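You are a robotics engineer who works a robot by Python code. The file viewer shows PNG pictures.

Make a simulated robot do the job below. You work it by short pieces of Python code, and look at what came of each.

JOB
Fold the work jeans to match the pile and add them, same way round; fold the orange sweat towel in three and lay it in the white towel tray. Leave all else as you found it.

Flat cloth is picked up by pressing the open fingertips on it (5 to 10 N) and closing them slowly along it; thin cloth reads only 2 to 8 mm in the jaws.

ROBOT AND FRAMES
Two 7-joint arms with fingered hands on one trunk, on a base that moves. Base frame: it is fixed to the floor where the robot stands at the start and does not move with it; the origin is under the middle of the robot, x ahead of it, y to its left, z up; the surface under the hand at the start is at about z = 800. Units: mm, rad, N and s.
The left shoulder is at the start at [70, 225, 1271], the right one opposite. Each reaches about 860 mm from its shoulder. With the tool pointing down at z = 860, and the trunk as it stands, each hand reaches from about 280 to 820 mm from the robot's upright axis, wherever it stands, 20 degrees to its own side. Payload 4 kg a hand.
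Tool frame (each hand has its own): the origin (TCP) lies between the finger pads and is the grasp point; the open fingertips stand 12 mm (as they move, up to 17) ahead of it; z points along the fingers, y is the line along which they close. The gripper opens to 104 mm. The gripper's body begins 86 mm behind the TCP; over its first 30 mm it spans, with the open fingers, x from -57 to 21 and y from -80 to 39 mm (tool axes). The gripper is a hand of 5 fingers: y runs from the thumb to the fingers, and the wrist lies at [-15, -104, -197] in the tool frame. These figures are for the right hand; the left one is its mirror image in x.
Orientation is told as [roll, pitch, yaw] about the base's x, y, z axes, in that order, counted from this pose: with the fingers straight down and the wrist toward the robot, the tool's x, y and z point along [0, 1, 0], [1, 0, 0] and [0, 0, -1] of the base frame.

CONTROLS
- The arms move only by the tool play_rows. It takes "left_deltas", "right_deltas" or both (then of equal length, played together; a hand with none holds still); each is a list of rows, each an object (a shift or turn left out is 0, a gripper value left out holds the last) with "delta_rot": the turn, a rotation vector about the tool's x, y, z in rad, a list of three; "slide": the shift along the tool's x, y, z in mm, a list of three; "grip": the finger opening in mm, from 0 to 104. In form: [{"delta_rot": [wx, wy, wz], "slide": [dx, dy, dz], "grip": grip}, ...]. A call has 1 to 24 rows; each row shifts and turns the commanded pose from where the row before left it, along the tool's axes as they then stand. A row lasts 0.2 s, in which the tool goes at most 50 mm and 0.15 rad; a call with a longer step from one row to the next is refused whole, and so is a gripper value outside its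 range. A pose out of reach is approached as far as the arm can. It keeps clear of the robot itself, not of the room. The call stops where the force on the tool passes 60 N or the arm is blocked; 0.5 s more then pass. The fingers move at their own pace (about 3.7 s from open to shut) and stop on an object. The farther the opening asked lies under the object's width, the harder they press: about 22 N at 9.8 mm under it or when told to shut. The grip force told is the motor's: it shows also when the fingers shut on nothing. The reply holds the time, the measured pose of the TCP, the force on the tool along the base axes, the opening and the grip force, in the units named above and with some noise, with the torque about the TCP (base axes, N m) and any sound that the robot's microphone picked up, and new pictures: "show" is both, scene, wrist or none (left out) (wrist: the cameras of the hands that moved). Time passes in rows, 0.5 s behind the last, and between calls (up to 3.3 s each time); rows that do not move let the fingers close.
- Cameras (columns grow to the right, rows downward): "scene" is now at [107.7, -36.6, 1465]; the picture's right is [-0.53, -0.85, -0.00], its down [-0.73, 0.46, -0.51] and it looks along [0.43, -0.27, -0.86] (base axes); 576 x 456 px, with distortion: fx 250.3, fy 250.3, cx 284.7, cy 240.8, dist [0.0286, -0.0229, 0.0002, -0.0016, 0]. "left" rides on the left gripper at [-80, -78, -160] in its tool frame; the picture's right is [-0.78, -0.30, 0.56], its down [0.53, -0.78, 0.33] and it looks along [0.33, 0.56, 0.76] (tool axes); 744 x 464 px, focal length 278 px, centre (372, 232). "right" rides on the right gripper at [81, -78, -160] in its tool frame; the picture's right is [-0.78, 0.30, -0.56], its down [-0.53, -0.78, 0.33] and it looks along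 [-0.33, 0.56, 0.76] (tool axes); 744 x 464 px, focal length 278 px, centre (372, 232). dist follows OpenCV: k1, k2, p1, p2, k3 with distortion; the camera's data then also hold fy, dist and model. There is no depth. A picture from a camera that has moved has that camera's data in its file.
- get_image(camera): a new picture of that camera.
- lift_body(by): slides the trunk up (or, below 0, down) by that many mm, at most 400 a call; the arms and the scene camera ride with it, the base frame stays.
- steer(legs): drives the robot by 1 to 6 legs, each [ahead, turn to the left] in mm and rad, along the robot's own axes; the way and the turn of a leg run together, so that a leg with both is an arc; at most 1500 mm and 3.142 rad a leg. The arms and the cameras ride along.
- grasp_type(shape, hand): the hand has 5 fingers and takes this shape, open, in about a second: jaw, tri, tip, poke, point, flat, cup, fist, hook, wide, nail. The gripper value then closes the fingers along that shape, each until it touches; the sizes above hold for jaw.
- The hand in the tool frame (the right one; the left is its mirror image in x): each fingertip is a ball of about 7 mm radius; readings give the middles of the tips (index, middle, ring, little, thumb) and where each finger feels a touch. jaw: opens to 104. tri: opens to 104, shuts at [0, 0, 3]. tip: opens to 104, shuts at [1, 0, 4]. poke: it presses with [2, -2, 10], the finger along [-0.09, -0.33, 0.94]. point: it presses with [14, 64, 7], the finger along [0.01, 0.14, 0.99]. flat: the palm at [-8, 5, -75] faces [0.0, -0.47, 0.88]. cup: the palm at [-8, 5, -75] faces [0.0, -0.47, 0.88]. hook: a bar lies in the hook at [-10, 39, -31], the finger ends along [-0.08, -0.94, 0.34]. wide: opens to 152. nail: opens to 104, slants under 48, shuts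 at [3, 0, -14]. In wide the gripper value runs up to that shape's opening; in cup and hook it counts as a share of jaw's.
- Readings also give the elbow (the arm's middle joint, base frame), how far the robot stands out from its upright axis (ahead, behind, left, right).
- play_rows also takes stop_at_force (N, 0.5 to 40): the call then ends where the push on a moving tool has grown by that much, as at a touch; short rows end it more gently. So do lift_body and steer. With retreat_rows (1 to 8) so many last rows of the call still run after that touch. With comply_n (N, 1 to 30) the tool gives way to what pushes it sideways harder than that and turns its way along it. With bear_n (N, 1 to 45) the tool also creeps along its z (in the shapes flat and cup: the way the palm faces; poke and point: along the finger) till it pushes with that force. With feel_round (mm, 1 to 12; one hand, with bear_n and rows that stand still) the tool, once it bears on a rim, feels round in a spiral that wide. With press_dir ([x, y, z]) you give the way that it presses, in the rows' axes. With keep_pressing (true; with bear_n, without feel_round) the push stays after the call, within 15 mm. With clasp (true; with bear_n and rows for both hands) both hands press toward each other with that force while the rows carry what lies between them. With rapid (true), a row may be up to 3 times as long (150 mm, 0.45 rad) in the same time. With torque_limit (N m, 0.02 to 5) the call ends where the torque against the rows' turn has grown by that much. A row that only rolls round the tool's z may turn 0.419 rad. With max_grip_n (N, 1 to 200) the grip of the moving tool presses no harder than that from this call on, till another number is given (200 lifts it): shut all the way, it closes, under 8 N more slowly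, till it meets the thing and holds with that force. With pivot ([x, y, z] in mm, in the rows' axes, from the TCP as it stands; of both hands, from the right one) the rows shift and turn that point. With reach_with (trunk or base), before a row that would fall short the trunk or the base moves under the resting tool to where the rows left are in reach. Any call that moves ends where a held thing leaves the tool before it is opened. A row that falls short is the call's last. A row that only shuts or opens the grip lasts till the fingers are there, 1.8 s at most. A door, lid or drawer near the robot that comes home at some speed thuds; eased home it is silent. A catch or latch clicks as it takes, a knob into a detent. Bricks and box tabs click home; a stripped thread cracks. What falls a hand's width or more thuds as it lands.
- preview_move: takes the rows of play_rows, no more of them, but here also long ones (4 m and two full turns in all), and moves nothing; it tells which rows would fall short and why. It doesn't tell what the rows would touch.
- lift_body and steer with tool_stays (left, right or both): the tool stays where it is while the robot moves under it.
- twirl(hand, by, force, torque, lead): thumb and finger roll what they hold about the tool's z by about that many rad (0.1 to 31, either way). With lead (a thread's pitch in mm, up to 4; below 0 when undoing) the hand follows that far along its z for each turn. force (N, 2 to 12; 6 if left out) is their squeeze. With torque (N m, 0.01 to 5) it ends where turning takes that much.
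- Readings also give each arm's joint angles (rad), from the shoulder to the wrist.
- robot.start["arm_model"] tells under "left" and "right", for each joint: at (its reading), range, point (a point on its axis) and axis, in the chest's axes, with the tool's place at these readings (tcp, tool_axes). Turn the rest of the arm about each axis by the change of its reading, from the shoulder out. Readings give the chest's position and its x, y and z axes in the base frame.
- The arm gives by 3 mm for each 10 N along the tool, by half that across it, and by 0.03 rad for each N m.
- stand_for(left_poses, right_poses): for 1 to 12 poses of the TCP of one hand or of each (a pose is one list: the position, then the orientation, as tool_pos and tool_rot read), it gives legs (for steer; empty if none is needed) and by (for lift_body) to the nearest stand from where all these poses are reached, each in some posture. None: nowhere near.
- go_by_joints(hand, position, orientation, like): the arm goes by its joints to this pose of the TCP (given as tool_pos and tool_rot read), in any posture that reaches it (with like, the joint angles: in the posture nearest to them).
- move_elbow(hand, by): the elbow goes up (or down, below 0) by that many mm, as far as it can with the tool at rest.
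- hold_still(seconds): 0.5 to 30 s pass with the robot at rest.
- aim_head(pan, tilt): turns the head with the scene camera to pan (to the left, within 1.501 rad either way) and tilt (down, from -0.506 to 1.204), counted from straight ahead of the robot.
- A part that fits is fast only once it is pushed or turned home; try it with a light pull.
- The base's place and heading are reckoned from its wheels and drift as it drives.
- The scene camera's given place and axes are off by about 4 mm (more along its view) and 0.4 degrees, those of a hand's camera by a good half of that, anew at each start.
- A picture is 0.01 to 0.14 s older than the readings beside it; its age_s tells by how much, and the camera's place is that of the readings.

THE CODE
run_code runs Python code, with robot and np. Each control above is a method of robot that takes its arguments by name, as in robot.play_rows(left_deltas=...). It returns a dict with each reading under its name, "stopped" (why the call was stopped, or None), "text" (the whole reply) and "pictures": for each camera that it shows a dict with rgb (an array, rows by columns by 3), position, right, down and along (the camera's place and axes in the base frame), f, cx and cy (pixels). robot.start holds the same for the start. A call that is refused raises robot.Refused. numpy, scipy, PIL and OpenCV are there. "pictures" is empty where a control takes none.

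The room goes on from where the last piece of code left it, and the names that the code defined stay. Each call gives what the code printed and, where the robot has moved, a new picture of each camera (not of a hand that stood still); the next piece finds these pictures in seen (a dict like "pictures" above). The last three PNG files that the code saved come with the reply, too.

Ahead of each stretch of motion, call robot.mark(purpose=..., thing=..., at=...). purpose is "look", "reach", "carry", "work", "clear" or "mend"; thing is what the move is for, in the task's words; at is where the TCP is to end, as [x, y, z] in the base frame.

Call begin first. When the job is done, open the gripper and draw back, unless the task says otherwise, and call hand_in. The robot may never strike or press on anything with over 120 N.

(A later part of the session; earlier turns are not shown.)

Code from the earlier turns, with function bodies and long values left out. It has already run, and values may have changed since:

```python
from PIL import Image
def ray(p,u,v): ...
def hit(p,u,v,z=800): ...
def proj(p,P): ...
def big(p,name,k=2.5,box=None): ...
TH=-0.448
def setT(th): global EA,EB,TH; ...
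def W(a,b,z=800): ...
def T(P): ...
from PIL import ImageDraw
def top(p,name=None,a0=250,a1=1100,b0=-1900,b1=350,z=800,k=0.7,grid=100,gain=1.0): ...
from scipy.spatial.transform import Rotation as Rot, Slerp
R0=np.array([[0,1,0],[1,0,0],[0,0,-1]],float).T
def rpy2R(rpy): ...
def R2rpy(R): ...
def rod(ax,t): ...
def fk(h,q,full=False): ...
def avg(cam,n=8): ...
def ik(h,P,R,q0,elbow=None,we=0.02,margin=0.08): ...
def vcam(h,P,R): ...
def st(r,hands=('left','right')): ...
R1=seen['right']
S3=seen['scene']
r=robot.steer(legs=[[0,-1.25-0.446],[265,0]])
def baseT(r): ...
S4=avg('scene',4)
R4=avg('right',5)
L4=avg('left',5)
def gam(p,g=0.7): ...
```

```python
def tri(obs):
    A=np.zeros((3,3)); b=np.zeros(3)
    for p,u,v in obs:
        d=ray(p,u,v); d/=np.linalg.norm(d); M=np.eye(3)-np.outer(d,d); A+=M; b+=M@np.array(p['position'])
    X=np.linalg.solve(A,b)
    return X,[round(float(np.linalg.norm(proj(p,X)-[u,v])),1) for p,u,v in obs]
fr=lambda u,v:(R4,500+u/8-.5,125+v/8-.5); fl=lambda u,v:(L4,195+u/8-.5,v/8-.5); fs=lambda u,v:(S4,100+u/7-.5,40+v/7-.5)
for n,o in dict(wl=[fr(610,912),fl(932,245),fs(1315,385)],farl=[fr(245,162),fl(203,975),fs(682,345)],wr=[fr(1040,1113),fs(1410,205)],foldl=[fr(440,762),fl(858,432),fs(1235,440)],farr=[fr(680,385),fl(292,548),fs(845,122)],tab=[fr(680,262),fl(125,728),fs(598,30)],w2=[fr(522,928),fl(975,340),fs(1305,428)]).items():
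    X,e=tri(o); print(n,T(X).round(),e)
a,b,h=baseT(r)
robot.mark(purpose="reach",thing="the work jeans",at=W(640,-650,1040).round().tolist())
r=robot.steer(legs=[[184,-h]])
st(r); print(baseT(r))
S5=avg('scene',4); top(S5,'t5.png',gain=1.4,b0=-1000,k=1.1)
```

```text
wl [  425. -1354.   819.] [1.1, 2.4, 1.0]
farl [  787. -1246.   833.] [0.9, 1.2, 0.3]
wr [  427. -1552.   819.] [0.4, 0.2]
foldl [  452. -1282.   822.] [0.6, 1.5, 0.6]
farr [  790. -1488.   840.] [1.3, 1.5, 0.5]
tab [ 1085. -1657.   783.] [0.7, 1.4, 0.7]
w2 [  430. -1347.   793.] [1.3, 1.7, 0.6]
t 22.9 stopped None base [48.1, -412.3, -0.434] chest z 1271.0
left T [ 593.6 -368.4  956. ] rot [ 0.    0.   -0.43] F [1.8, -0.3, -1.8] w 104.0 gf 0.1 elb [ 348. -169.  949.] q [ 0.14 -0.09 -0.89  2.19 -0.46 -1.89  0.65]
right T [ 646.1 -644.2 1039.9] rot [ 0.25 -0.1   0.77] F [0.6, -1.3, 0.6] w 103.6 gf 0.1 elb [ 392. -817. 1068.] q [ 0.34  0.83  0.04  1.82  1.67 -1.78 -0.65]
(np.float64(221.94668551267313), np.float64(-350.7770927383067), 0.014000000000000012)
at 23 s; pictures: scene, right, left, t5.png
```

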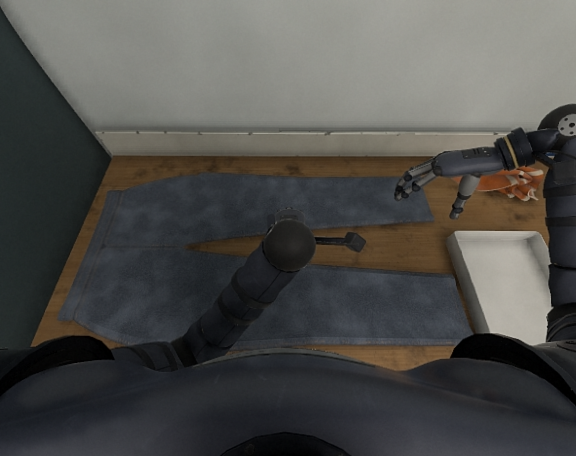

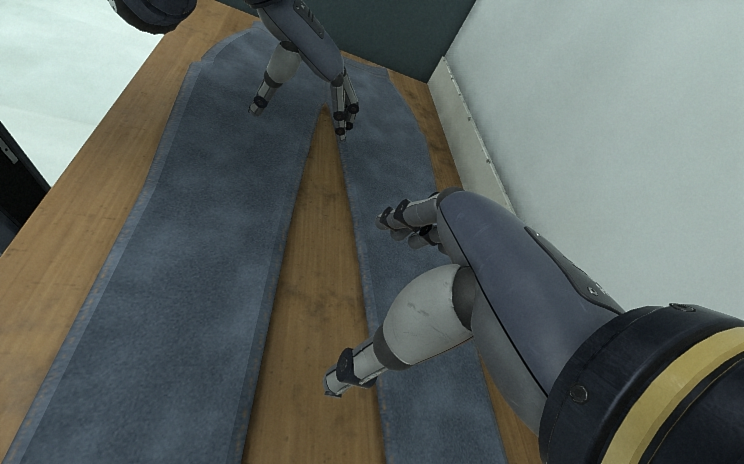

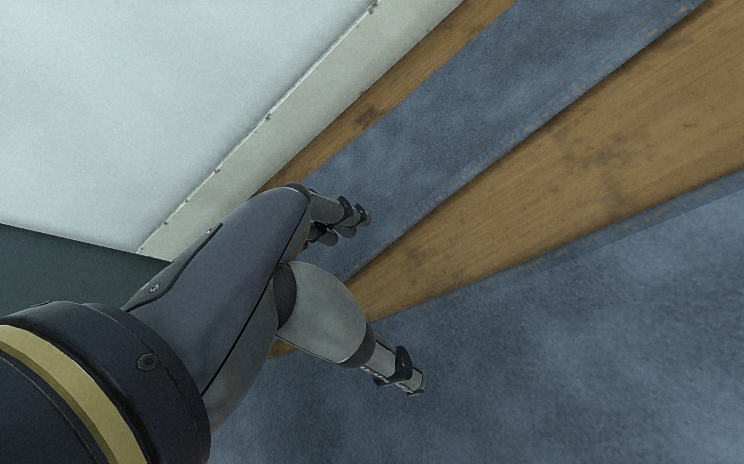

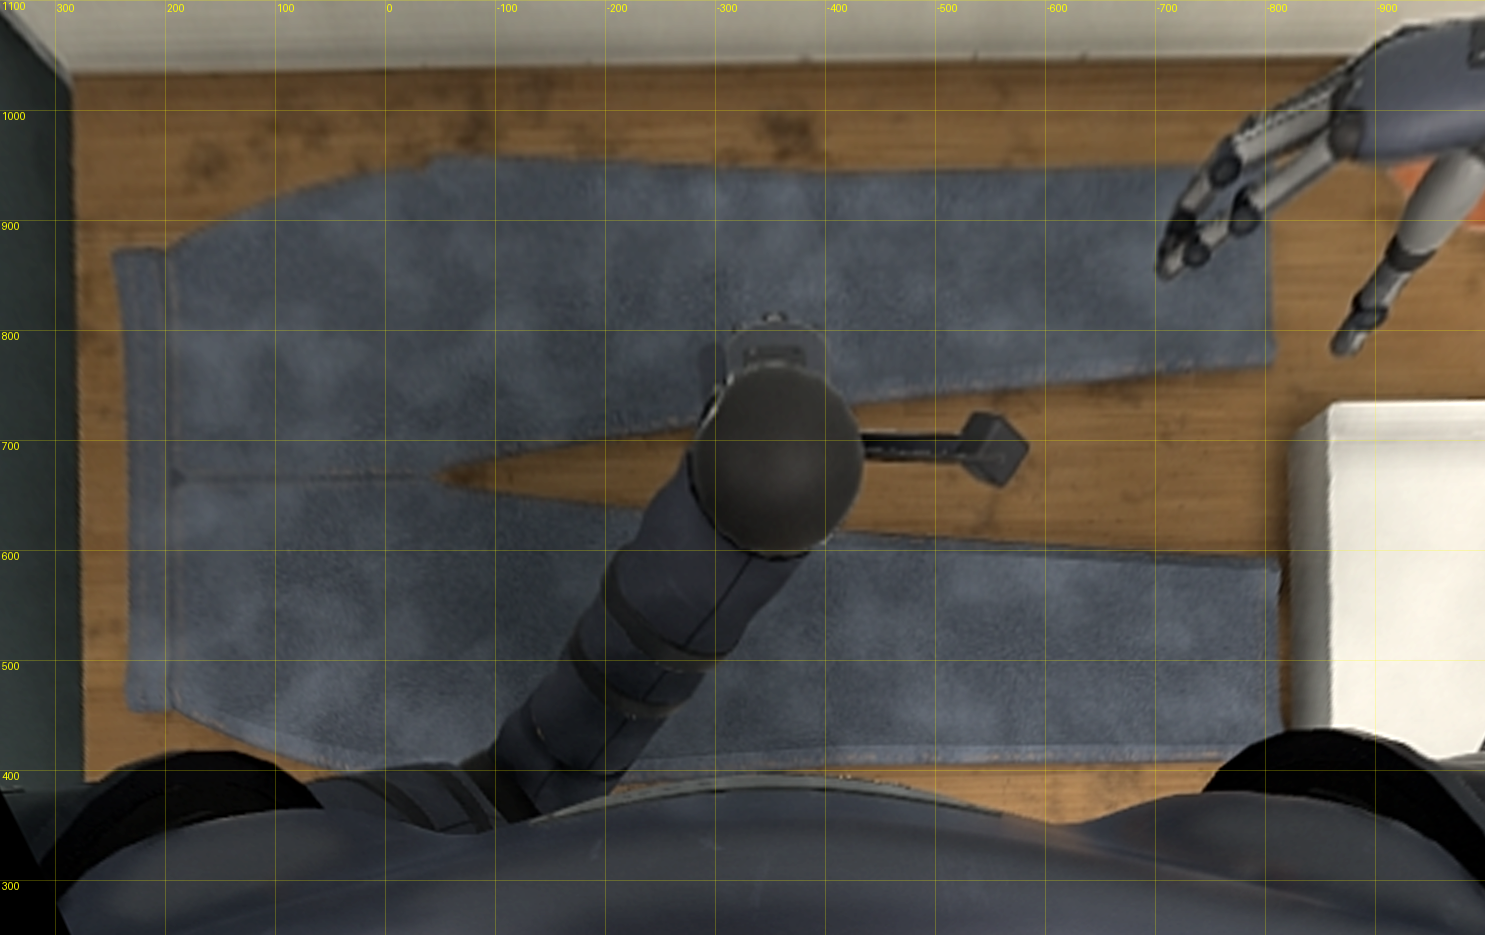

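```python
setT(-0.433)
R5=avg('right',4); L5=avg('left',4)
print(baseT(r))
top(S5,'t5.png',gain=1.4,b0=-900,b1=300,a0=300,k=1.2,grid=50)
top(R5,'t6.png',gain=1.2,b0=-900,b1=300,a0=300,k=1.2,grid=50)
top(L5,'t7.png',gain=1.2,b0=-900,b1=300,a0=300,k=1.2,grid=50)
```

```text
(np.float64(216.66025789753854), np.float64(-354.06670649437245), -0.0010000000000000009)
at 23 s; pictures: t5.png, t6.png, t7.png
```

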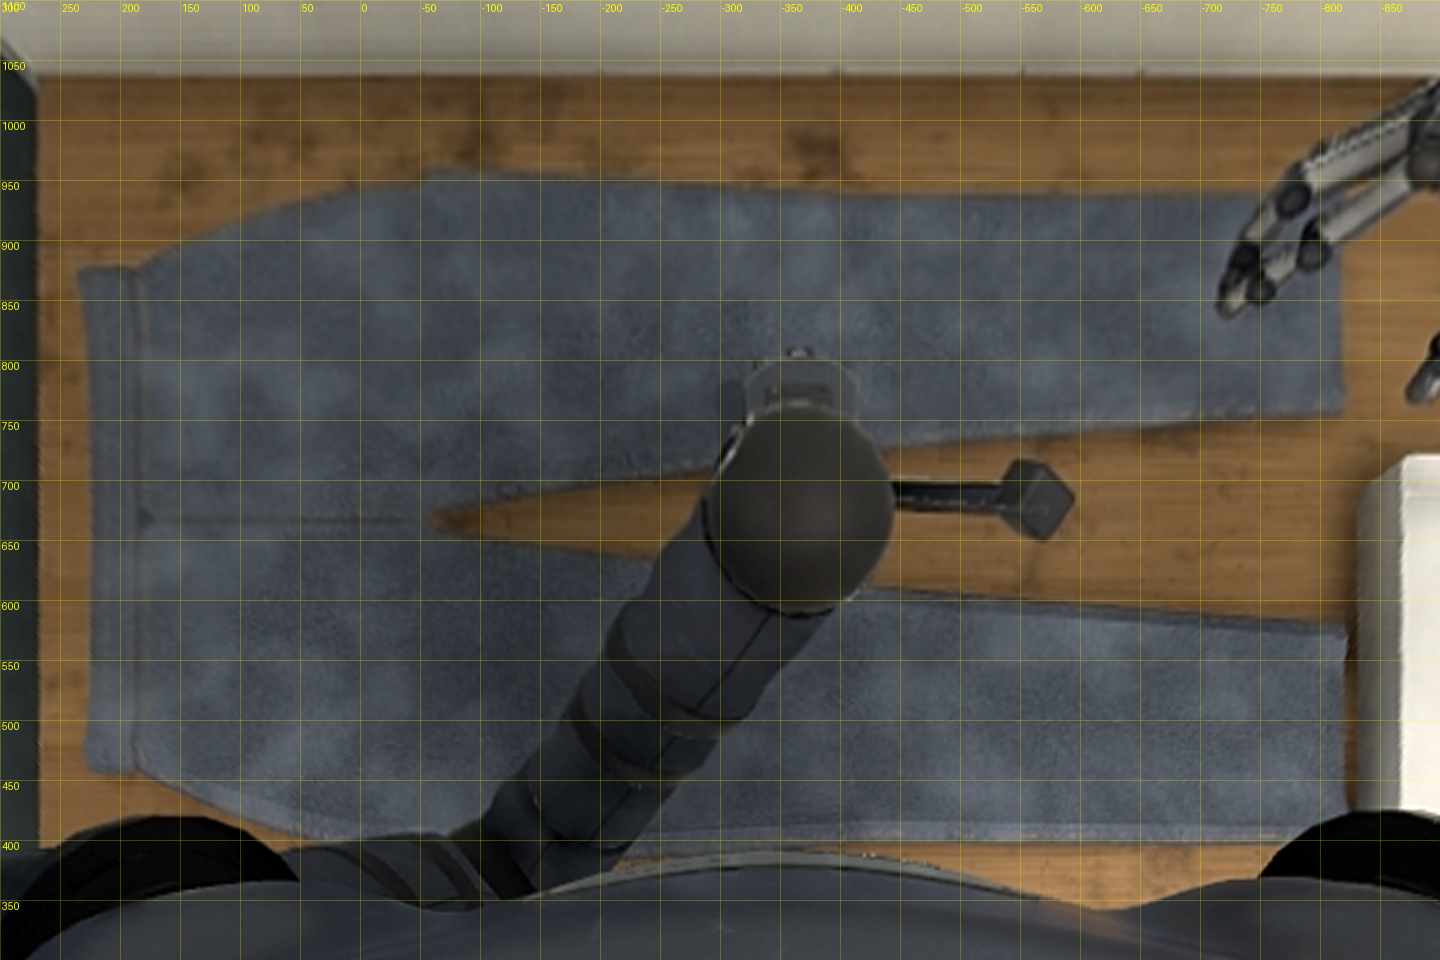

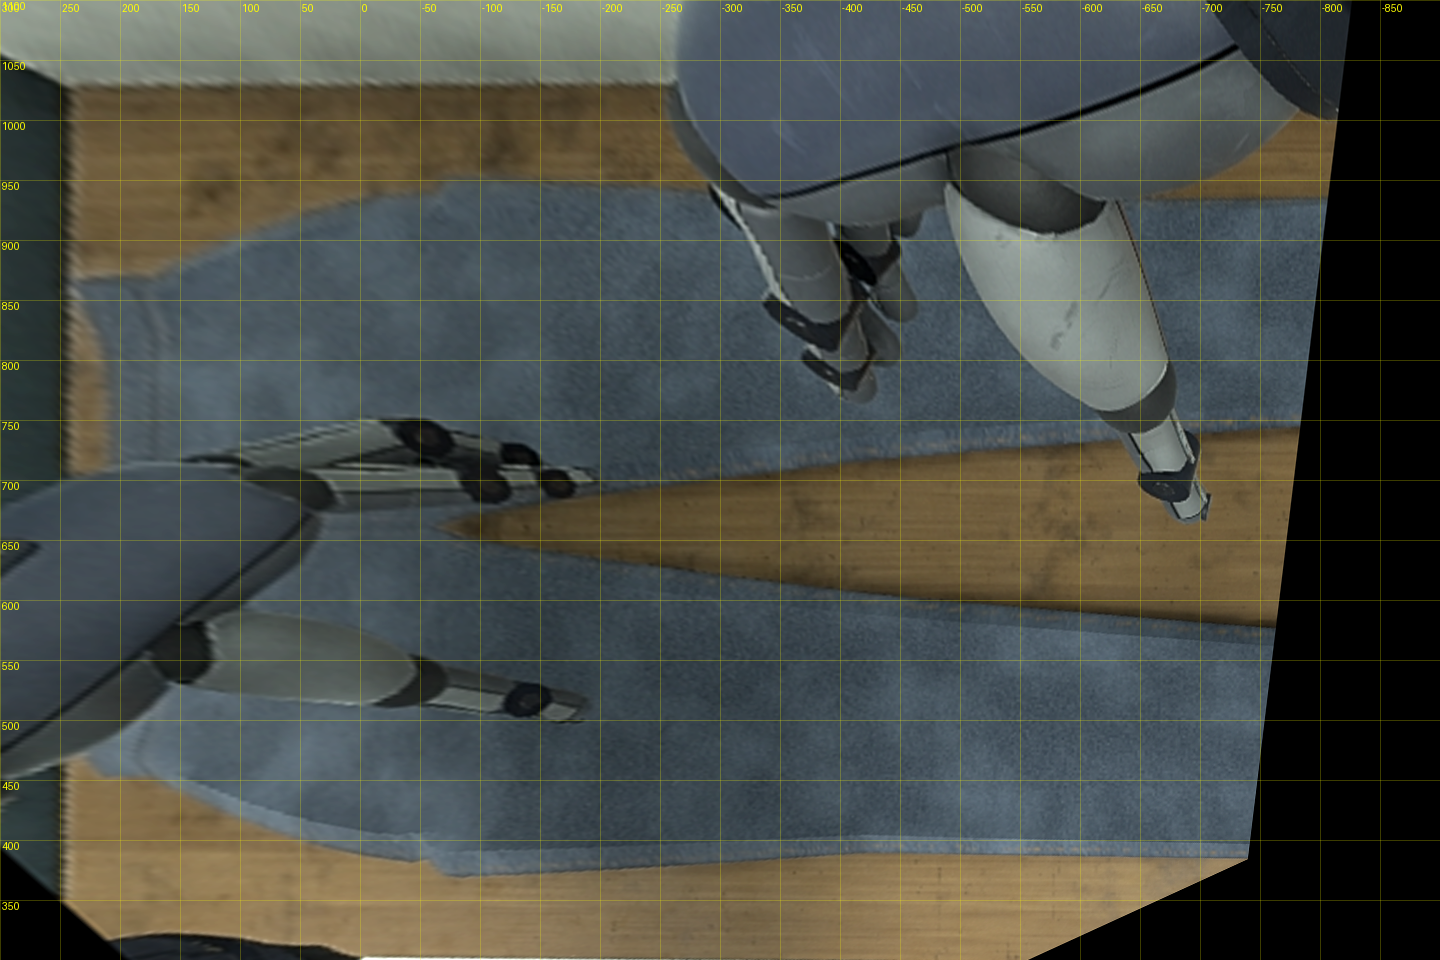

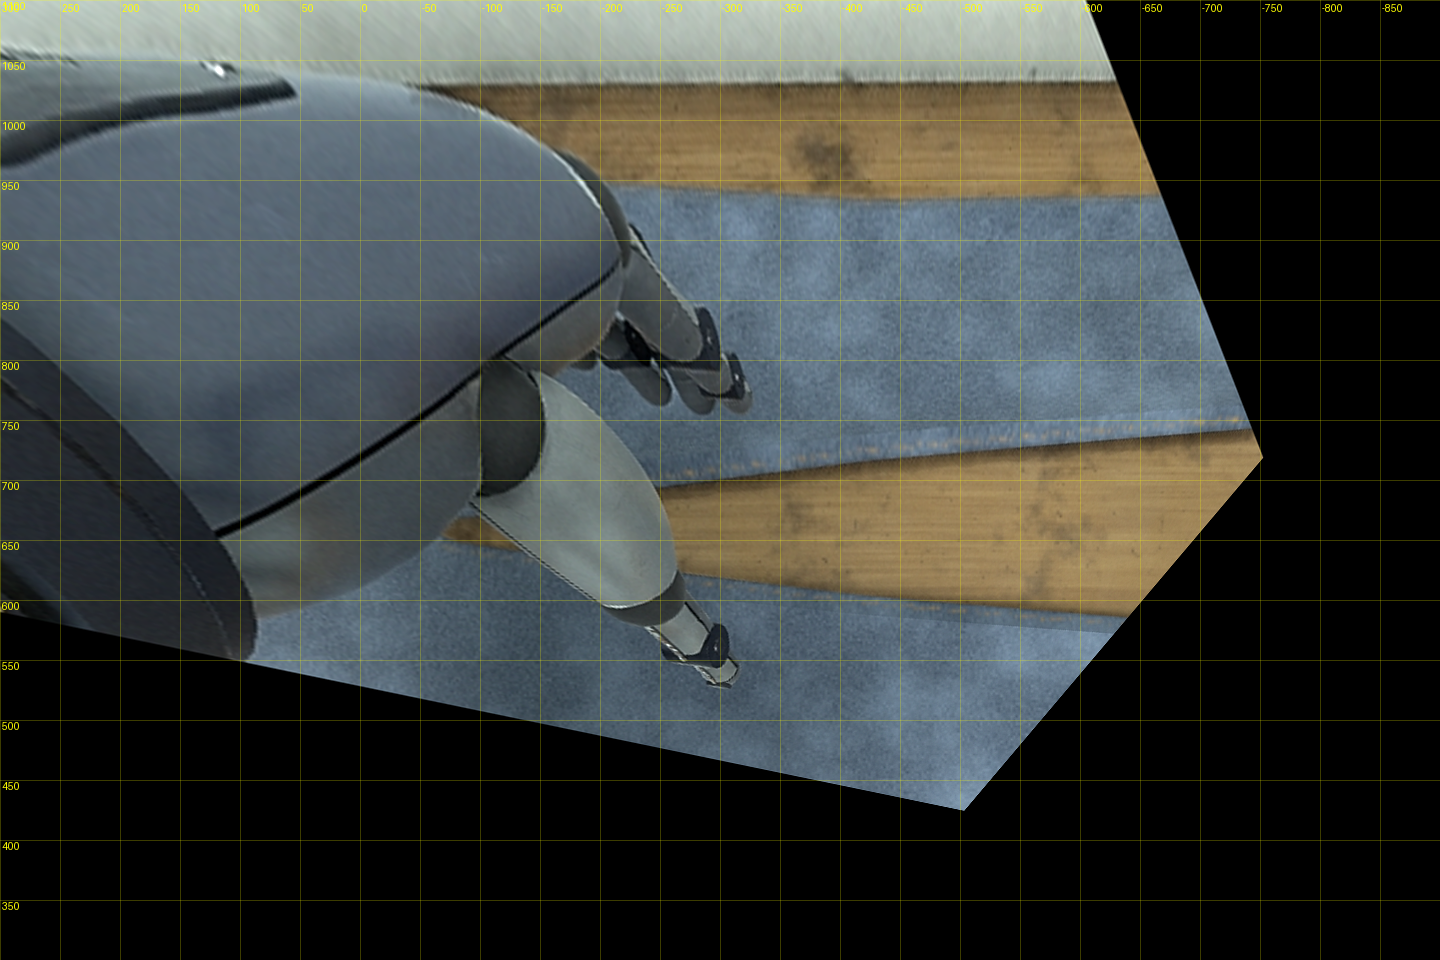

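```python
from scipy.interpolate import PchipInterpolator, CubicSpline
LAST={'r':r}
def keep(r): LAST['r']=r; return r
def cur(h):
    r=LAST['r']; return np.array(r[h+'_tool_pos'],float),rpy2R(r[h+'_tool_rot'])
def ori(yaw=0,lean=0,roll=0):
    # yaw in the table frame; lean>0: fingers point ahead along tool y (wrist back and low); roll about the closing line
    return rod([0,0,1],TH+yaw)@rod([0,1,0],-lean)@rod([1,0,0],roll)@R0
def pose(a,b,z,yaw=0,lean=0,roll=0): return (W(a,b,z),ori(yaw,lean,roll))
def rows_from(P0,Rr,poses,grips=None):
    rows=[]; p=P0; R=Rr
    for i,(P,Rn) in enumerate(poses):
        row={'slide':(R.T@(P-p)).round(3).tolist(),'delta_rot':Rot.from_matrix(R.T@Rn).as_rotvec().round(5).tolist()}
        if grips is not None and grips[i] is not None: row['grip']=float(grips[i])
        rows.append(row); p=P; R=Rn
    return rows
def ease(n,e0=0.2,e1=0.25):
    t=(np.arange(400)+.5)/400; v=np.minimum(1,np.minimum(t/max(e0,1e-6),(1-t)/max(e1,1e-6))); v=0.15+0.85*v
    c=np.concatenate([[0],np.cumsum(v)]); c/=c[-1]
    return np.interp(np.arange(1,n+1)/n,np.linspace(0,1,401),c)
def knots(wps):
    d=[max(np.linalg.norm(wps[i+1][0]-wps[i][0]),330*np.linalg.norm(Rot.from_matrix(wps[i][1].T@wps[i+1][1]).as_rotvec()),1e-3) for i in range(len(wps)-1)]
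    return np.concatenate([[0],np.cumsum(d)])
def sample(wps,u,ts):
    Ps=np.array([T(w[0]) for w in wps]); f=PchipInterpolator(u,Ps); sl=Slerp(u,Rot.from_matrix([w[1] for w in wps]))
    ts=np.clip(ts,u[0],u[-1]); return [(W(*f(t)),sl(t).as_matrix()) for t in ts]
def plan(L=None,R=None,gl=None,gr=None,v=42,n=None,e0=0.2,e1=0.25,start=None):
    H={h:[(start or {}).get(h,cur(h))]+list(w) for h,w in (('left',L),('right',R)) if w}
    K={h:knots(w) for h,w in H.items()}
    if len(H)==2 and len(H['left'])==len(H['right']):
        k=np.concatenate([[0],np.cumsum(np.maximum(np.diff(K['left']),np.diff(K['right'])))]); K={h:k for h in H}
    nn=n or 2
    while True:
        out={}; ok=True
        for h,w in H.items():
            ps=sample(w,K[h],ease(nn,e0,e1)*K[h][-1]); g=gl if h=='left' else gr
            gs=None if g is None else ([g]*nn if np.isscalar(g) else list(np.interp(np.arange(1,nn+1)/nn,*g)))
            rows=rows_from(w[0][0],w[0][1],ps,gs); out[h+'_deltas']=rows
            if max(np.linalg.norm(x['slide']) for x in rows)>v or max(np.linalg.norm(x['delta_rot']) for x in rows)>0.145: ok=False
        if ok: return out
        nn+=1
def play(pl,**kw):
    n=len(next(iter(pl.values()))); k=int(np.ceil(n/24)); sz=int(np.ceil(n/k))
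    for i in range(0,n,sz):
        r=keep(robot.play_rows(**{a:b[i:i+sz] for a,b in pl.items()},**kw))
        if r['stopped']: break
    st(r,[a[:-7] for a in pl]); return r
def prev(pl):
    n=len(next(iter(pl.values())))
    if n>24:
        k=int(np.ceil(n/24)); q={}
        for a,rows in pl.items():
            p=np.zeros(3); R=np.eye(3); ps=[]
            for x in rows: p=p+R@x['slide']; R=R@Rot.from_rotvec(x['delta_rot']).as_matrix(); ps.append((p,R))
            q[a]=rows_from(np.zeros(3),np.eye(3),ps[::-1][::k][::-1])
        pl=q
    print(n,'rows:',robot.preview_move(**pl)['text'])
def mark(purpose,thing,a,b,z): robot.mark(purpose=purpose,thing=thing,at=W(a,b,z).round().tolist())
pl=plan(L=[pose(760,-20,930,0.2),pose(840,155,850,0.25),pose(840,155,810,0.25)],R=[pose(800,-725,950,0.3),pose(894,-752,850,0),pose(894,-752,810,0)],gl=50,gr=50)
prev(pl)
```

```text
24 rows: every row is in reach
left fingertips at the last pose, as now bent (base frame): [[884.0, -228.0, 807.0], [888.0, -212.0, 806.0], [892.0, -195.0, 810.0], [892.0, -180.0, 829.0], [770.0, -201.0, 808.0]]
right fingertips at the last pose, as now bent (base frame): [[552.0, -1077.0, 807.0], [545.0, -1093.0, 806.0], [538.0, -1108.0, 810.0], [530.0, -1121.0, 829.0], [443.0, -1033.0, 808.0]]
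at 23 s; pictures: scene
```

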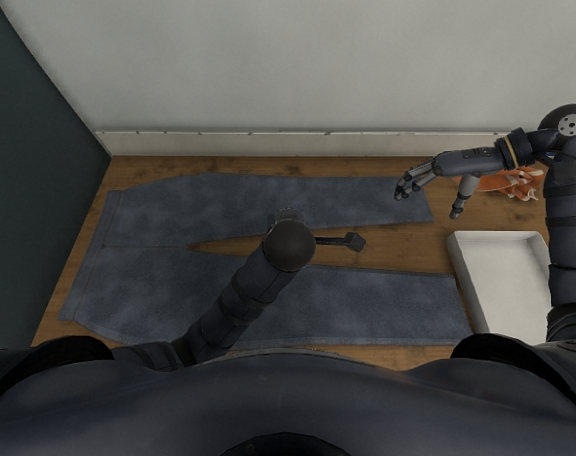

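```python
pl=plan(L=[pose(760,-20,930,0.2),pose(840,152,848,0.25)],R=[pose(800,-725,950,0.3),pose(894,-752,848,0)],gl=50,gr=50)
mark("reach","the work jeans, far waist and far hem",894,-752,812)
r=play(pl,show="both")
print(r['left_fingertips'],r['right_fingertips'])
def tips(r,h):
    P=np.array(r[h+'_tool_pos']); R=rpy2R(r[h+'_tool_rot']); return np.array([T(P+R@t) for t in r[h+'_fingertips']])
def topz(p,name,a,b,half=130,z=805,k=3.5,r=None,h=None,gain=1.2,grid=20):
    im=top(p,None,a0=a-half,a1=a+half,b0=b-half,b1=b+half,z=z,k=k,grid=grid,gain=gain)
    if r is not None:
        dr=ImageDraw.Draw(im)
        for t in tips(r,h):
            x=(b+half-t[1])*k; y=(a+half-t[0])*k; dr.ellipse([x-7*k,y-7*k,x+7*k,y+7*k],outline=(255,0,0))
    if name: im.save(name)
    return im
def side(ims,name):
    w=sum(i.width for i in ims); hh=max(i.height for i in ims); o=Image.new('RGB',(w,hh)); x=0
    for i in ims: o.paste(i,(x,0)); x+=i.width
    o.save(name)
side([topz(r['pictures']['left'],None,840,150,r=r,h='left',k=3),topz(r['pictures']['right'],None,890,-750,r=r,h='right',k=3)],'z.png')
```

```text
t 27.1 stopped None base [48.1, -412.3, -0.434] chest z 1270.9
left T [840.7 151.8 847.6] rot [-0.    0.   -0.19] F [1.1, -0.6, -0.5] w 50.2 gf 0.1 elb [ 438.   56. 1042.] q [ 0.51  0.59 -0.04  1.07  0.53 -0.99 -0.  ]
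right T [ 894.6 -751.6  848.1] rot [-0.    0.   -0.43] F [-0.2, -1.8, 0.5] w 50.5 gf 0.0 elb [ 482. -735. 1054.] q [ 0.67  0.51 -0.28  0.99  0.62 -0.95 -0.08]
[[-6.6, 32.2, 4.5], [11.2, 32.4, 3.8], [27.1, 32.9, 0.3], [42.1, 32.9, -12.1], [0.5, -32.6, 3.5]] [[6.0, 31.6, 4.8], [-10.8, 31.6, 4.0], [-27.6, 32.6, 0.1], [-42.0, 33.8, -12.2], [0.5, -33.2, 2.7]]
at 27 s; pictures: scene, right, left, z.png
```

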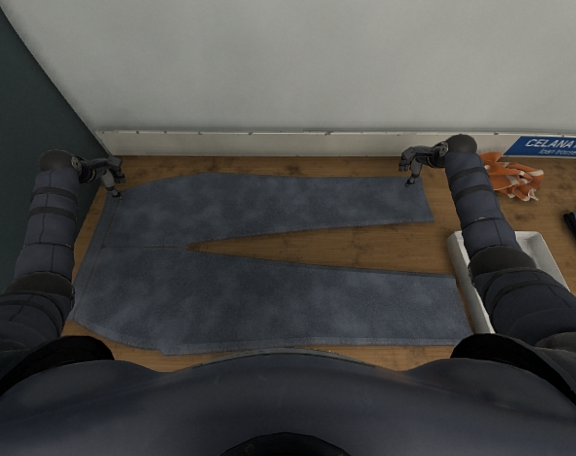

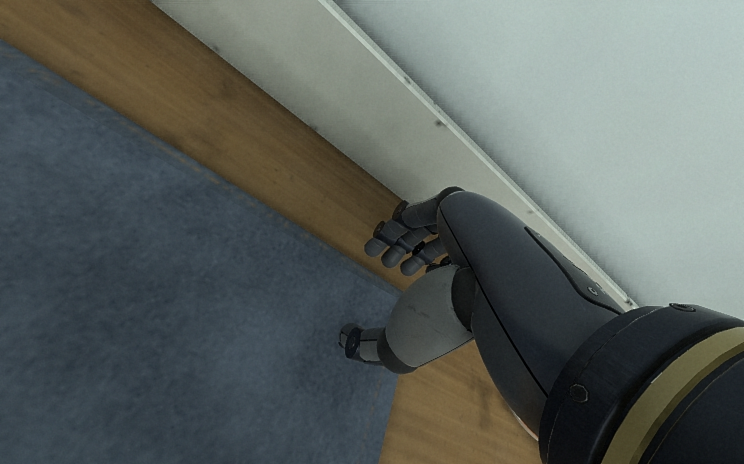

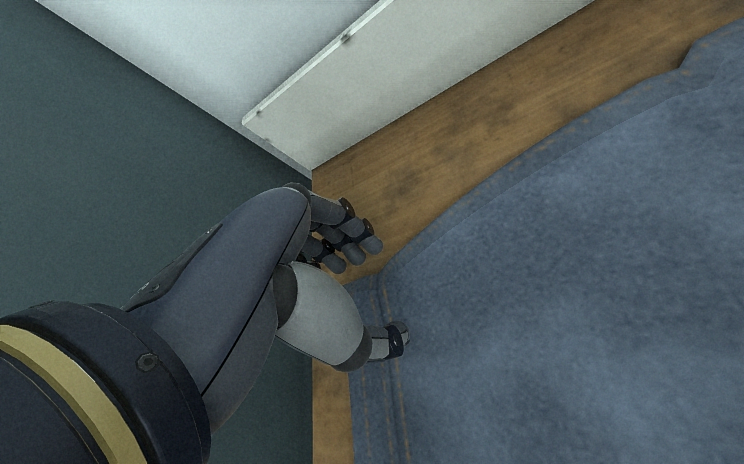

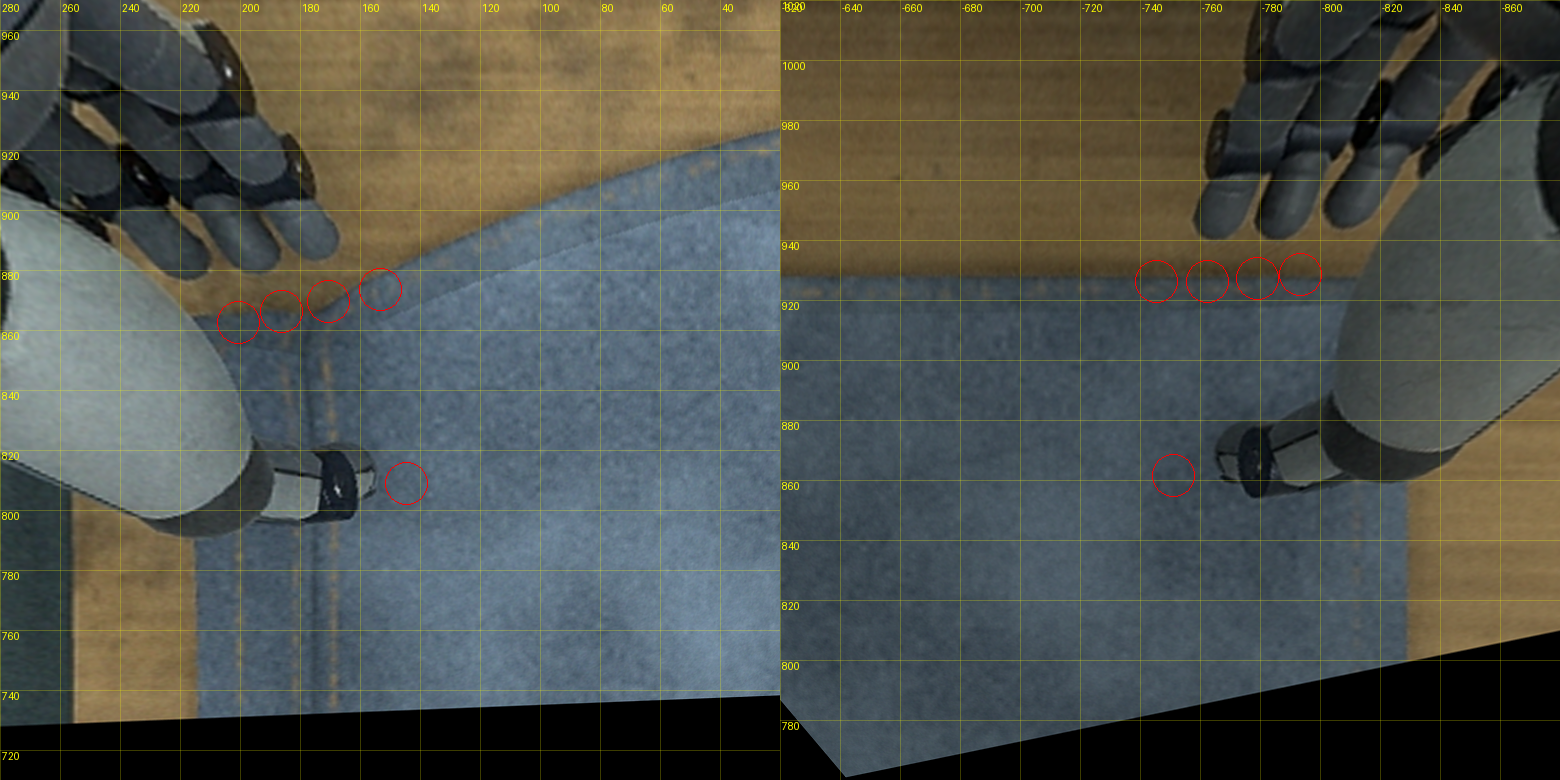

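```python
pl=plan(L=[pose(839,150,823,0.25)],R=[pose(892,-760,823,0)],v=14)
r=play(pl)
r=play({'left_deltas':[{}]*5,'right_deltas':[{}]*5},bear_n=7,show="wrist")
print(r['text'])
```

```text
t 28.0 stopped None base [48.1, -412.3, -0.434] chest z 1270.9
left T [838.9 150.2 822.4] rot [ 0.    0.   -0.18] F [0.9, 0.4, -0.5] w 50.2 gf 0.0 elb [ 438.   49. 1037.] q [ 0.5   0.57 -0.04  1.01  0.52 -0.93 -0.01]
right T [ 892.3 -760.1  823. ] rot [ 0.    0.   -0.43] F [0.7, 0.4, 0.7] w 50.5 gf 0.1 elb [ 482. -731. 1053.] q [ 0.67  0.5  -0.28  0.9   0.65 -0.88 -0.14]
t 29.3 stopped None base [48.1, -412.3, -0.434] chest z 1271.0
left T [839.6 150.3 813.1] rot [-0.    0.   -0.18] F [-0.6, -1.6, 5.6] w 50.5 gf 0.1 elb [ 440.   46. 1037.] q [ 0.51  0.56 -0.05  0.97  0.52 -0.9  -0.02]
right T [ 892.1 -760.4  813.8] rot [ 0.    0.   -0.43] F [0.2, -0.8, 3.9] w 50.5 gf 0.0 elb [ 484. -728. 1052.] q [ 0.67  0.49 -0.28  0.85  0.65 -0.85 -0.16]
clock: 29.3
left_tool_pos: [825.2, -215.9, 813.1]
left_tool_rot: [-0.002, 0.002, -0.178]
left_force: [-0.6, -1.6, 5.6]
left_mean force: [0.49, -0.86, 1.85]
left_torque: [0.11, 0.09, 0.3]
left_width: 50.5
left_gripper_force: 0.1
left_shape: jaw
left_fingertips: [[-6.6, 32.2, 4.5], [11.2, 32.4, 3.8], [27.1, 32.9, 0.3], [42.1, 32.9, -12.1], [0.7, -34.6, 3.0]]
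left_joint angles: [0.511, 0.562, -0.047, 0.97, 0.524, -0.897, -0.023]
left_elbow: [419.0, -143.0, 1037.0]
right_tool_pos: [490.7, -1064.5, 813.8]
right_tool_rot: [0.004, 0.0, -0.433]
right_force: [0.2, -0.8, 3.9]
right_mean force: [0.04, 0.27, 1.64]
right_torque: [0.2, 0.17, 0.15]
right_width: 50.5
right_gripper_force: 0.0
right_shape: jaw
right_fingertips: [[6.0, 31.6, 4.8], [-10.8, 31.6, 4.0], [-27.6, 32.6, 0.1], [-42.0, 33.8, -12.2], [0.5, -33.2, 2.7]]
right_joint angles: [0.67, 0.487, -0.279, 0.855, 0.654, -0.853, -0.164]
right_elbow: [134.0, -864.0, 1052.0]
left joints allow a turn about the tool's z of: [0.698, -1.396]
right joints allow a turn about the tool's z of: [1.396, -0.524]
trunk travel left (down, up): [-766.0, 174.0]
robot x, y, heading: [48.1, -412.3, -0.434]
stands out: [740.0, 270.0, 570.0, 470.0]
chest position: [46.9, -411.7, 1271.0]
chest axes: [[0.9079, -0.4191, 0.0008], [0.4191, 0.9079, 0.0003], [-0.0009, 0.0001, 1.0]]
head pan, tilt: [0.0, 1.08]
at 29 s; pictures: scene, right, left
```

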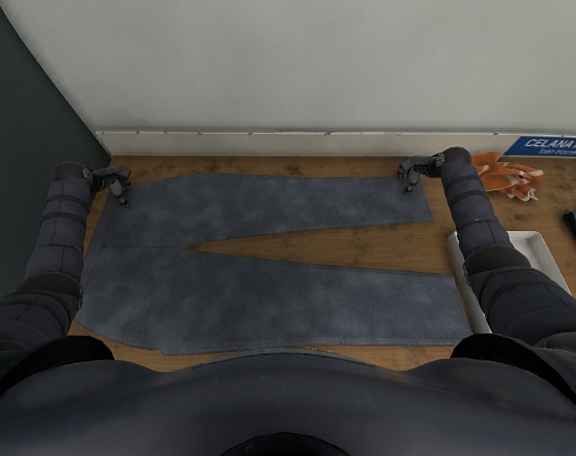

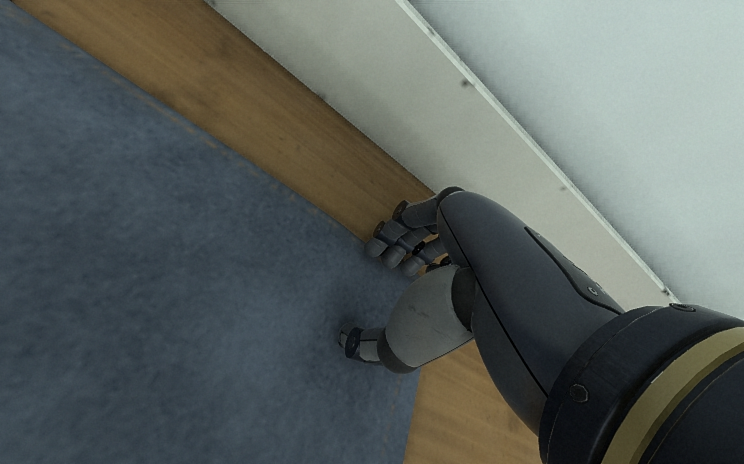

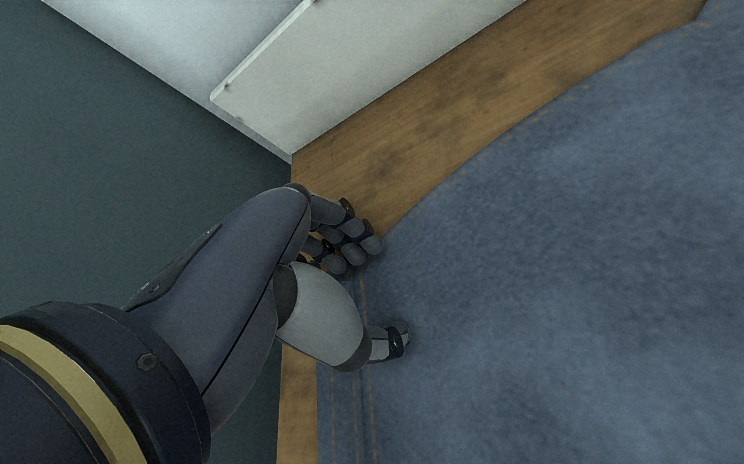

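```python
def pinch_rows(w0,step=4,follow=-0.4,pre=3,post=4):
    rows=[{} for _ in range(pre)]; w=w0
    while w>14:
        w-=step; rows.append({'grip':float(w),'slide':[0,follow*step,0]})
    rows.append({'grip':0.0,'slide':[0,follow*step,0]}); rows+=[{} for _ in range(post)]
    return rows
mark("work","the work jeans: pinch the far edge",876,-760,813)
rows=pinch_rows(50)
r=play({'left_deltas':rows,'right_deltas':rows},bear_n=7,show="wrist")
print(r['text'])
side([Image.fromarray(gam(r['pictures']['left'])['rgb']).crop((260,170,500,400)).resize((780,748),Image.LANCZOS),Image.fromarray(gam(r['pictures']['right'])['rgb']).crop((244,170,484,400)).resize((780,748),Image.LANCZOS)],'z.png')
```

```text
t 33.2 stopped None base [48.1, -412.3, -0.434] chest z 1270.9
left T [825.5 146.5 812.5] rot [-0.01 -0.02 -0.18] F [3.0, -0.9, 8.2] w 7.6 gf 21.9 elb [ 421.   50. 1027.] q [ 0.43  0.57 -0.02  1.07  0.52 -0.9   0.01]
right T [ 877.4 -760.4  812.5] rot [ 0.01 -0.01 -0.43] F [2.5, -0.2, 7.4] w 11.2 gf 22.2 elb [ 466. -736. 1042.] q [ 0.6   0.51 -0.26  0.96  0.65 -0.86 -0.13]
clock: 33.2
left_tool_pos: [810.8, -213.4, 812.5]
left_tool_rot: [-0.005, -0.018, -0.178]
left_force: [3.0, -0.9, 8.2]
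left_mean force: [2.97, -1.21, 7.74]
left_torque: [-0.09, -0.15, 0.13]
left_width: 7.6
left_gripper_force: 21.9
left_shape: jaw
left_fingertips: [[-7.2, 10.7, 3.6], [11.2, 10.9, 2.7], [27.1, 6.7, 0.8], [43.3, 7.4, -11.7], [-0.8, -4.9, 0.5]]
left_joint angles: [0.431, 0.572, -0.023, 1.07, 0.524, -0.901, 0.01]
left_elbow: [403.0, -131.0, 1027.0]
right_tool_pos: [477.4, -1058.4, 812.5]
right_tool_rot: [0.005, -0.014, -0.433]
right_force: [2.5, -0.2, 7.4]
right_mean force: [2.97, -0.28, 7.44]
right_torque: [0.0, 0.11, 0.02]
right_width: 11.2
right_gripper_force: 22.2
right_shape: jaw
right_fingertips: [[7.0, 13.2, 4.0], [-10.7, 13.8, 3.1], [-27.2, 10.7, 1.4], [-42.9, 12.3, -12.1], [1.8, 0.0, -1.6]]
right_joint angles: [0.597, 0.513, -0.264, 0.96, 0.651, -0.86, -0.127]
right_elbow: [114.0, -863.0, 1042.0]
left joints allow a turn about the tool's z of: [0.873, -1.571]
right joints allow a turn about the tool's z of: [1.571, -0.698]
trunk travel left (down, up): [-766.0, 174.0]
robot x, y, heading: [48.1, -412.3, -0.434]
stands out: [710.0, 270.0, 570.0, 470.0]
chest position: [46.2, -411.4, 1270.9]
chest axes: [[0.9079, -0.4192, 0.0015], [0.4192, 0.9079, 0.0004], [-0.0016, 0.0003, 1.0]]
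head pan, tilt: [0.0, 1.08]
at 33 s; pictures: scene, right, left, z.png
```

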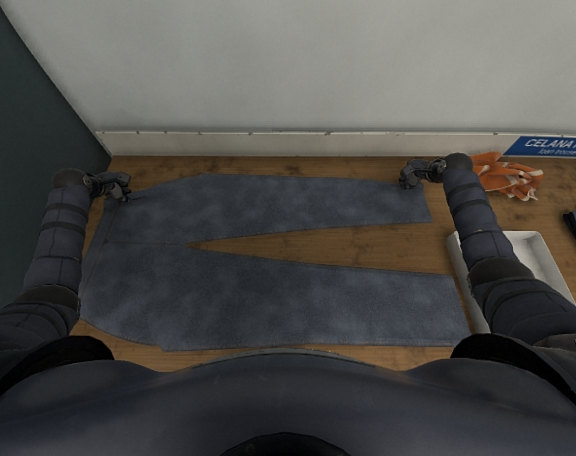

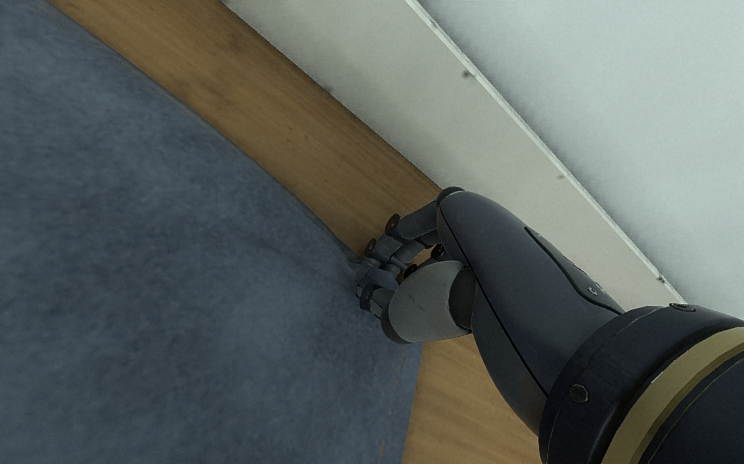

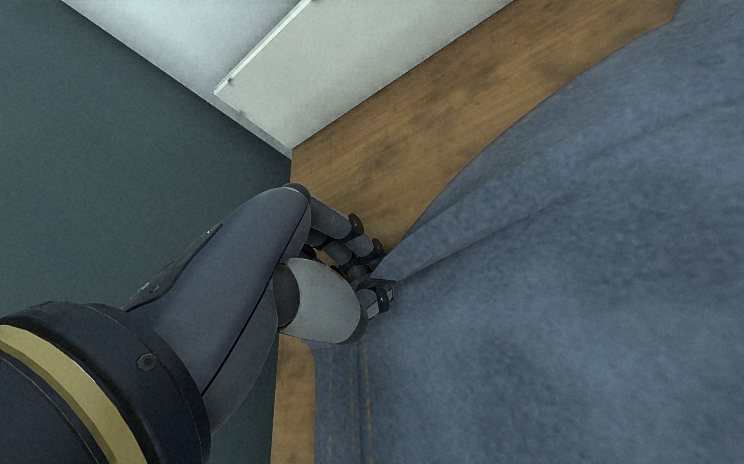

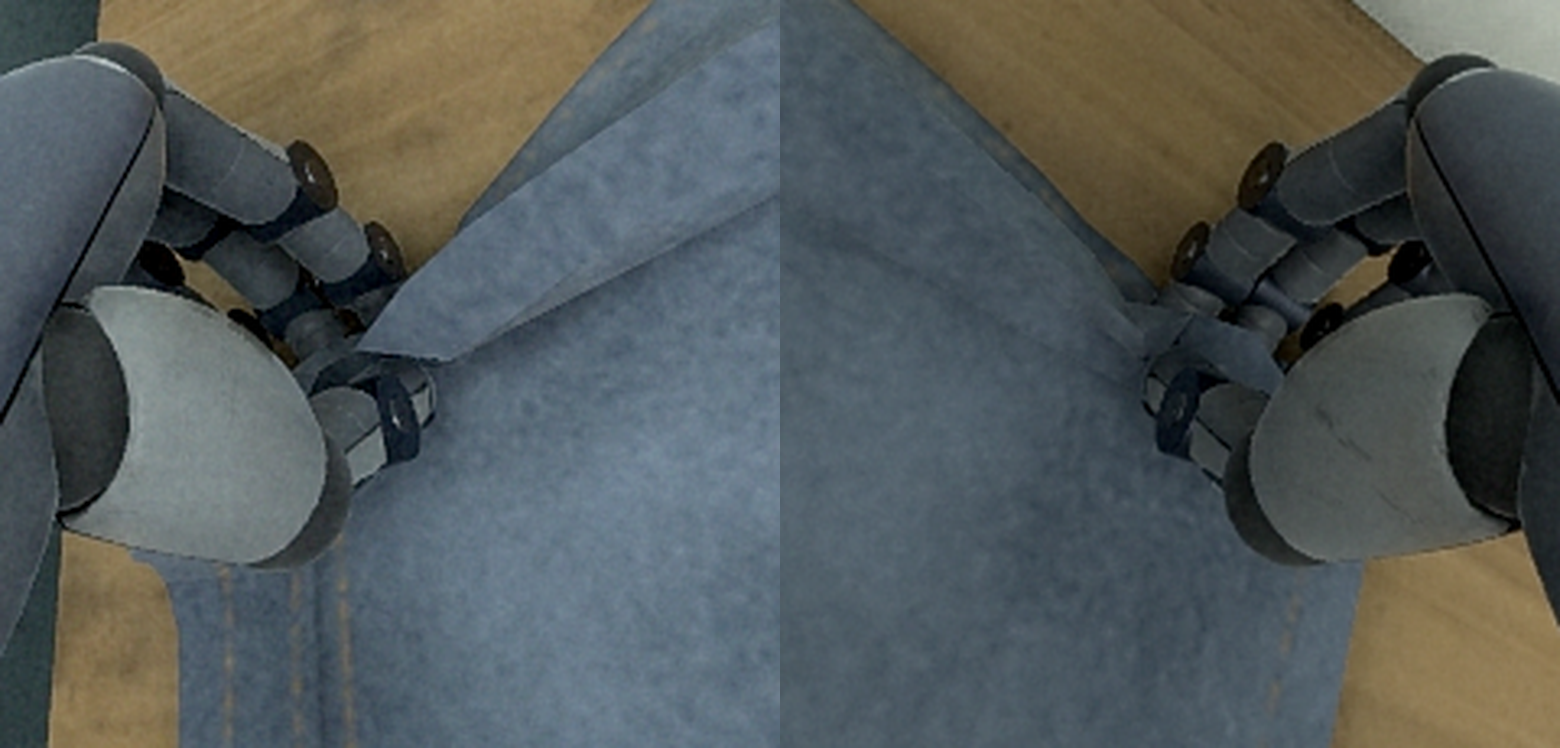

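```python
S6=avg('scene',3); top(S6,'t5.png',gain=1.4,b0=-900,b1=300,a0=300,k=1.2,grid=50)
pl=plan(L=[pose(800,147,870,0.2),pose(740,147,935,0.15),pose(665,147,955,0.1),pose(580,147,925,0.0,0.2),pose(505,147,830,-0.1,0.4)],R=[pose(850,-760,870,0),pose(770,-760,935,0),pose(665,-760,955,-0.05),pose(550,-760,925,-0.1,0.2),pose(440,-760,830,-0.1,0.4)],v=30)
prev(pl)
```

```text
24 rows: every row is in reach
left fingertips at the last pose, as now bent (base frame): [[525.0, -90.0, 829.0], [534.0, -74.0, 830.0], [538.0, -57.0, 831.0], [543.0, -42.0, 843.0], [514.0, -77.0, 827.0]]
right fingertips at the last pose, as now bent (base frame): [[95.0, -875.0, 831.0], [87.0, -890.0, 833.0], [74.0, -902.0, 833.0], [63.0, -914.0, 846.0], [80.0, -872.0, 831.0]]
at 33 s; pictures: scene, t5.png
```

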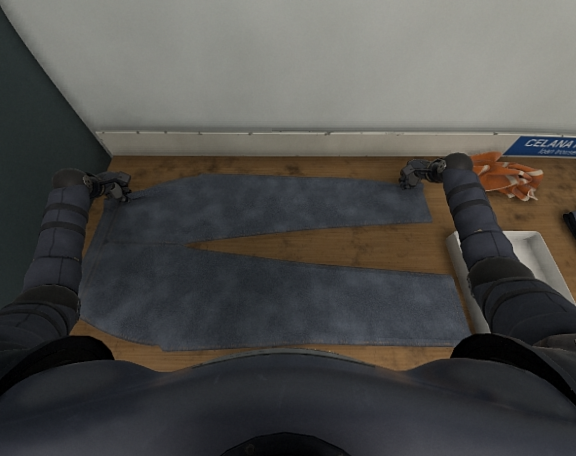

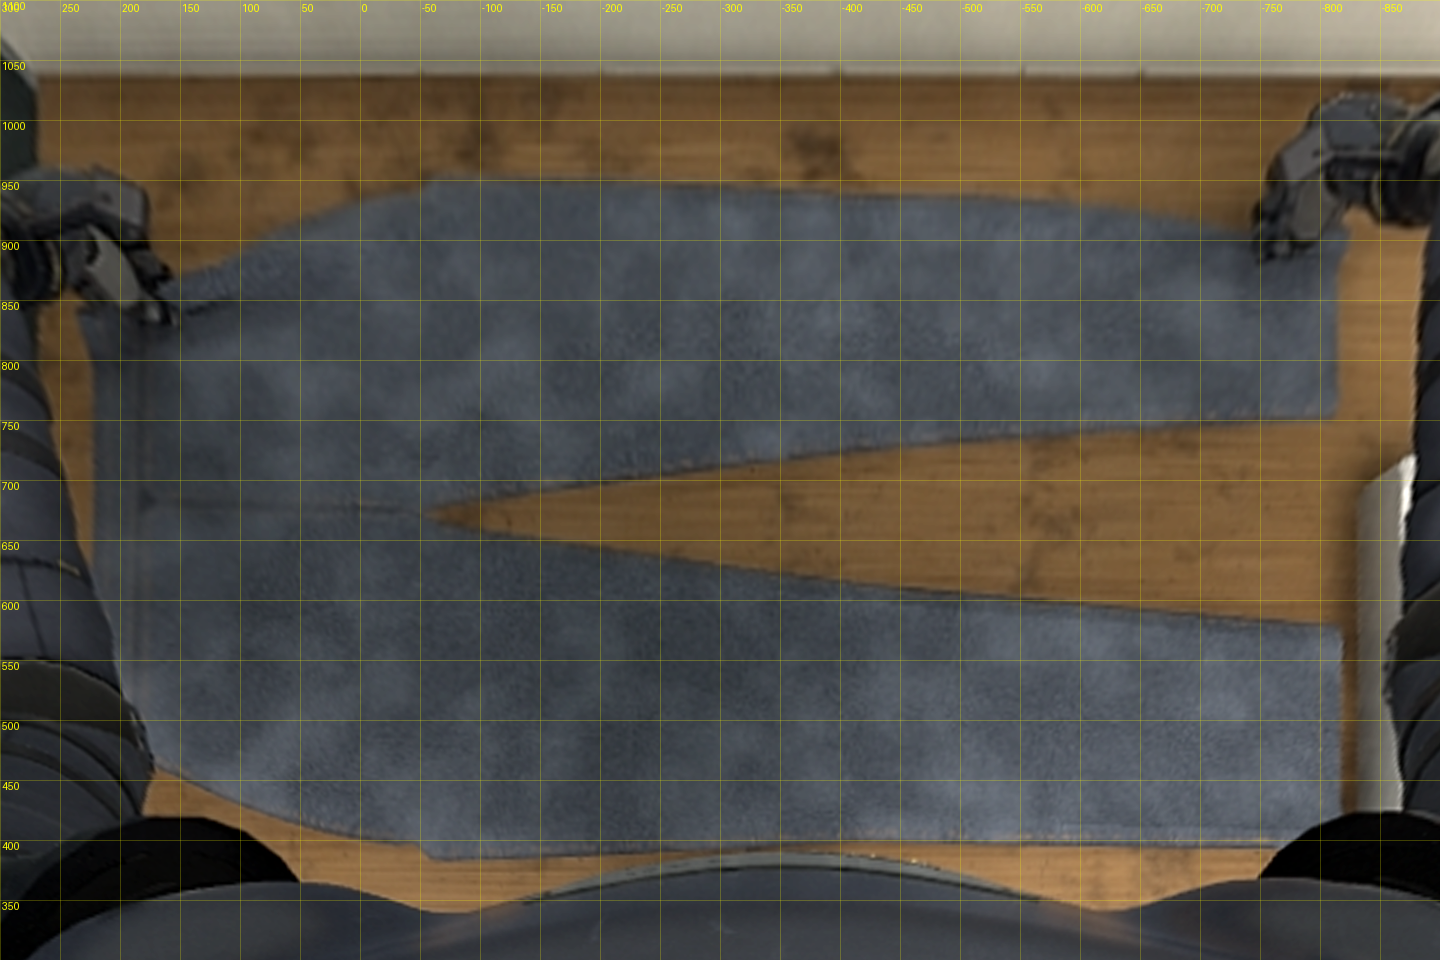

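```python
mark("work","the work jeans: fold the far half over",440,-760,830)
pl=plan(L=[pose(812,147,868,0.22),pose(758,147,935,0.15),pose(660,147,958,0.08)],R=[pose(858,-760,872,0),pose(785,-760,942,0),pose(645,-762,965,-0.05)],v=28)
r=play(pl,show="both")
big(gam(r['pictures']['scene']),'s.png',3,(30,100,550,380))
```

```text
t 36.9 stopped None base [48.1, -412.3, -0.434] chest z 1270.9
left T [659.7 144.9 952.3] rot [ 0.    0.02 -0.36] F [-0.3, -2.4, -1.9] w 5.3 gf 22.0 elb [ 268.  115. 1048.] q [-0.16  0.81  0.46  1.89  0.86 -1.33  0.01]
right T [ 645.6 -760.8  961.5] rot [-0.    0.01 -0.48] F [1.7, 2.3, 0.9] w 10.9 gf 22.3 elb [ 254. -831. 1060.] q [-0.24  0.85  0.32  2.16  0.77 -1.33  0.3 ]
at 37 s; pictures: scene, right, left, s.png
```

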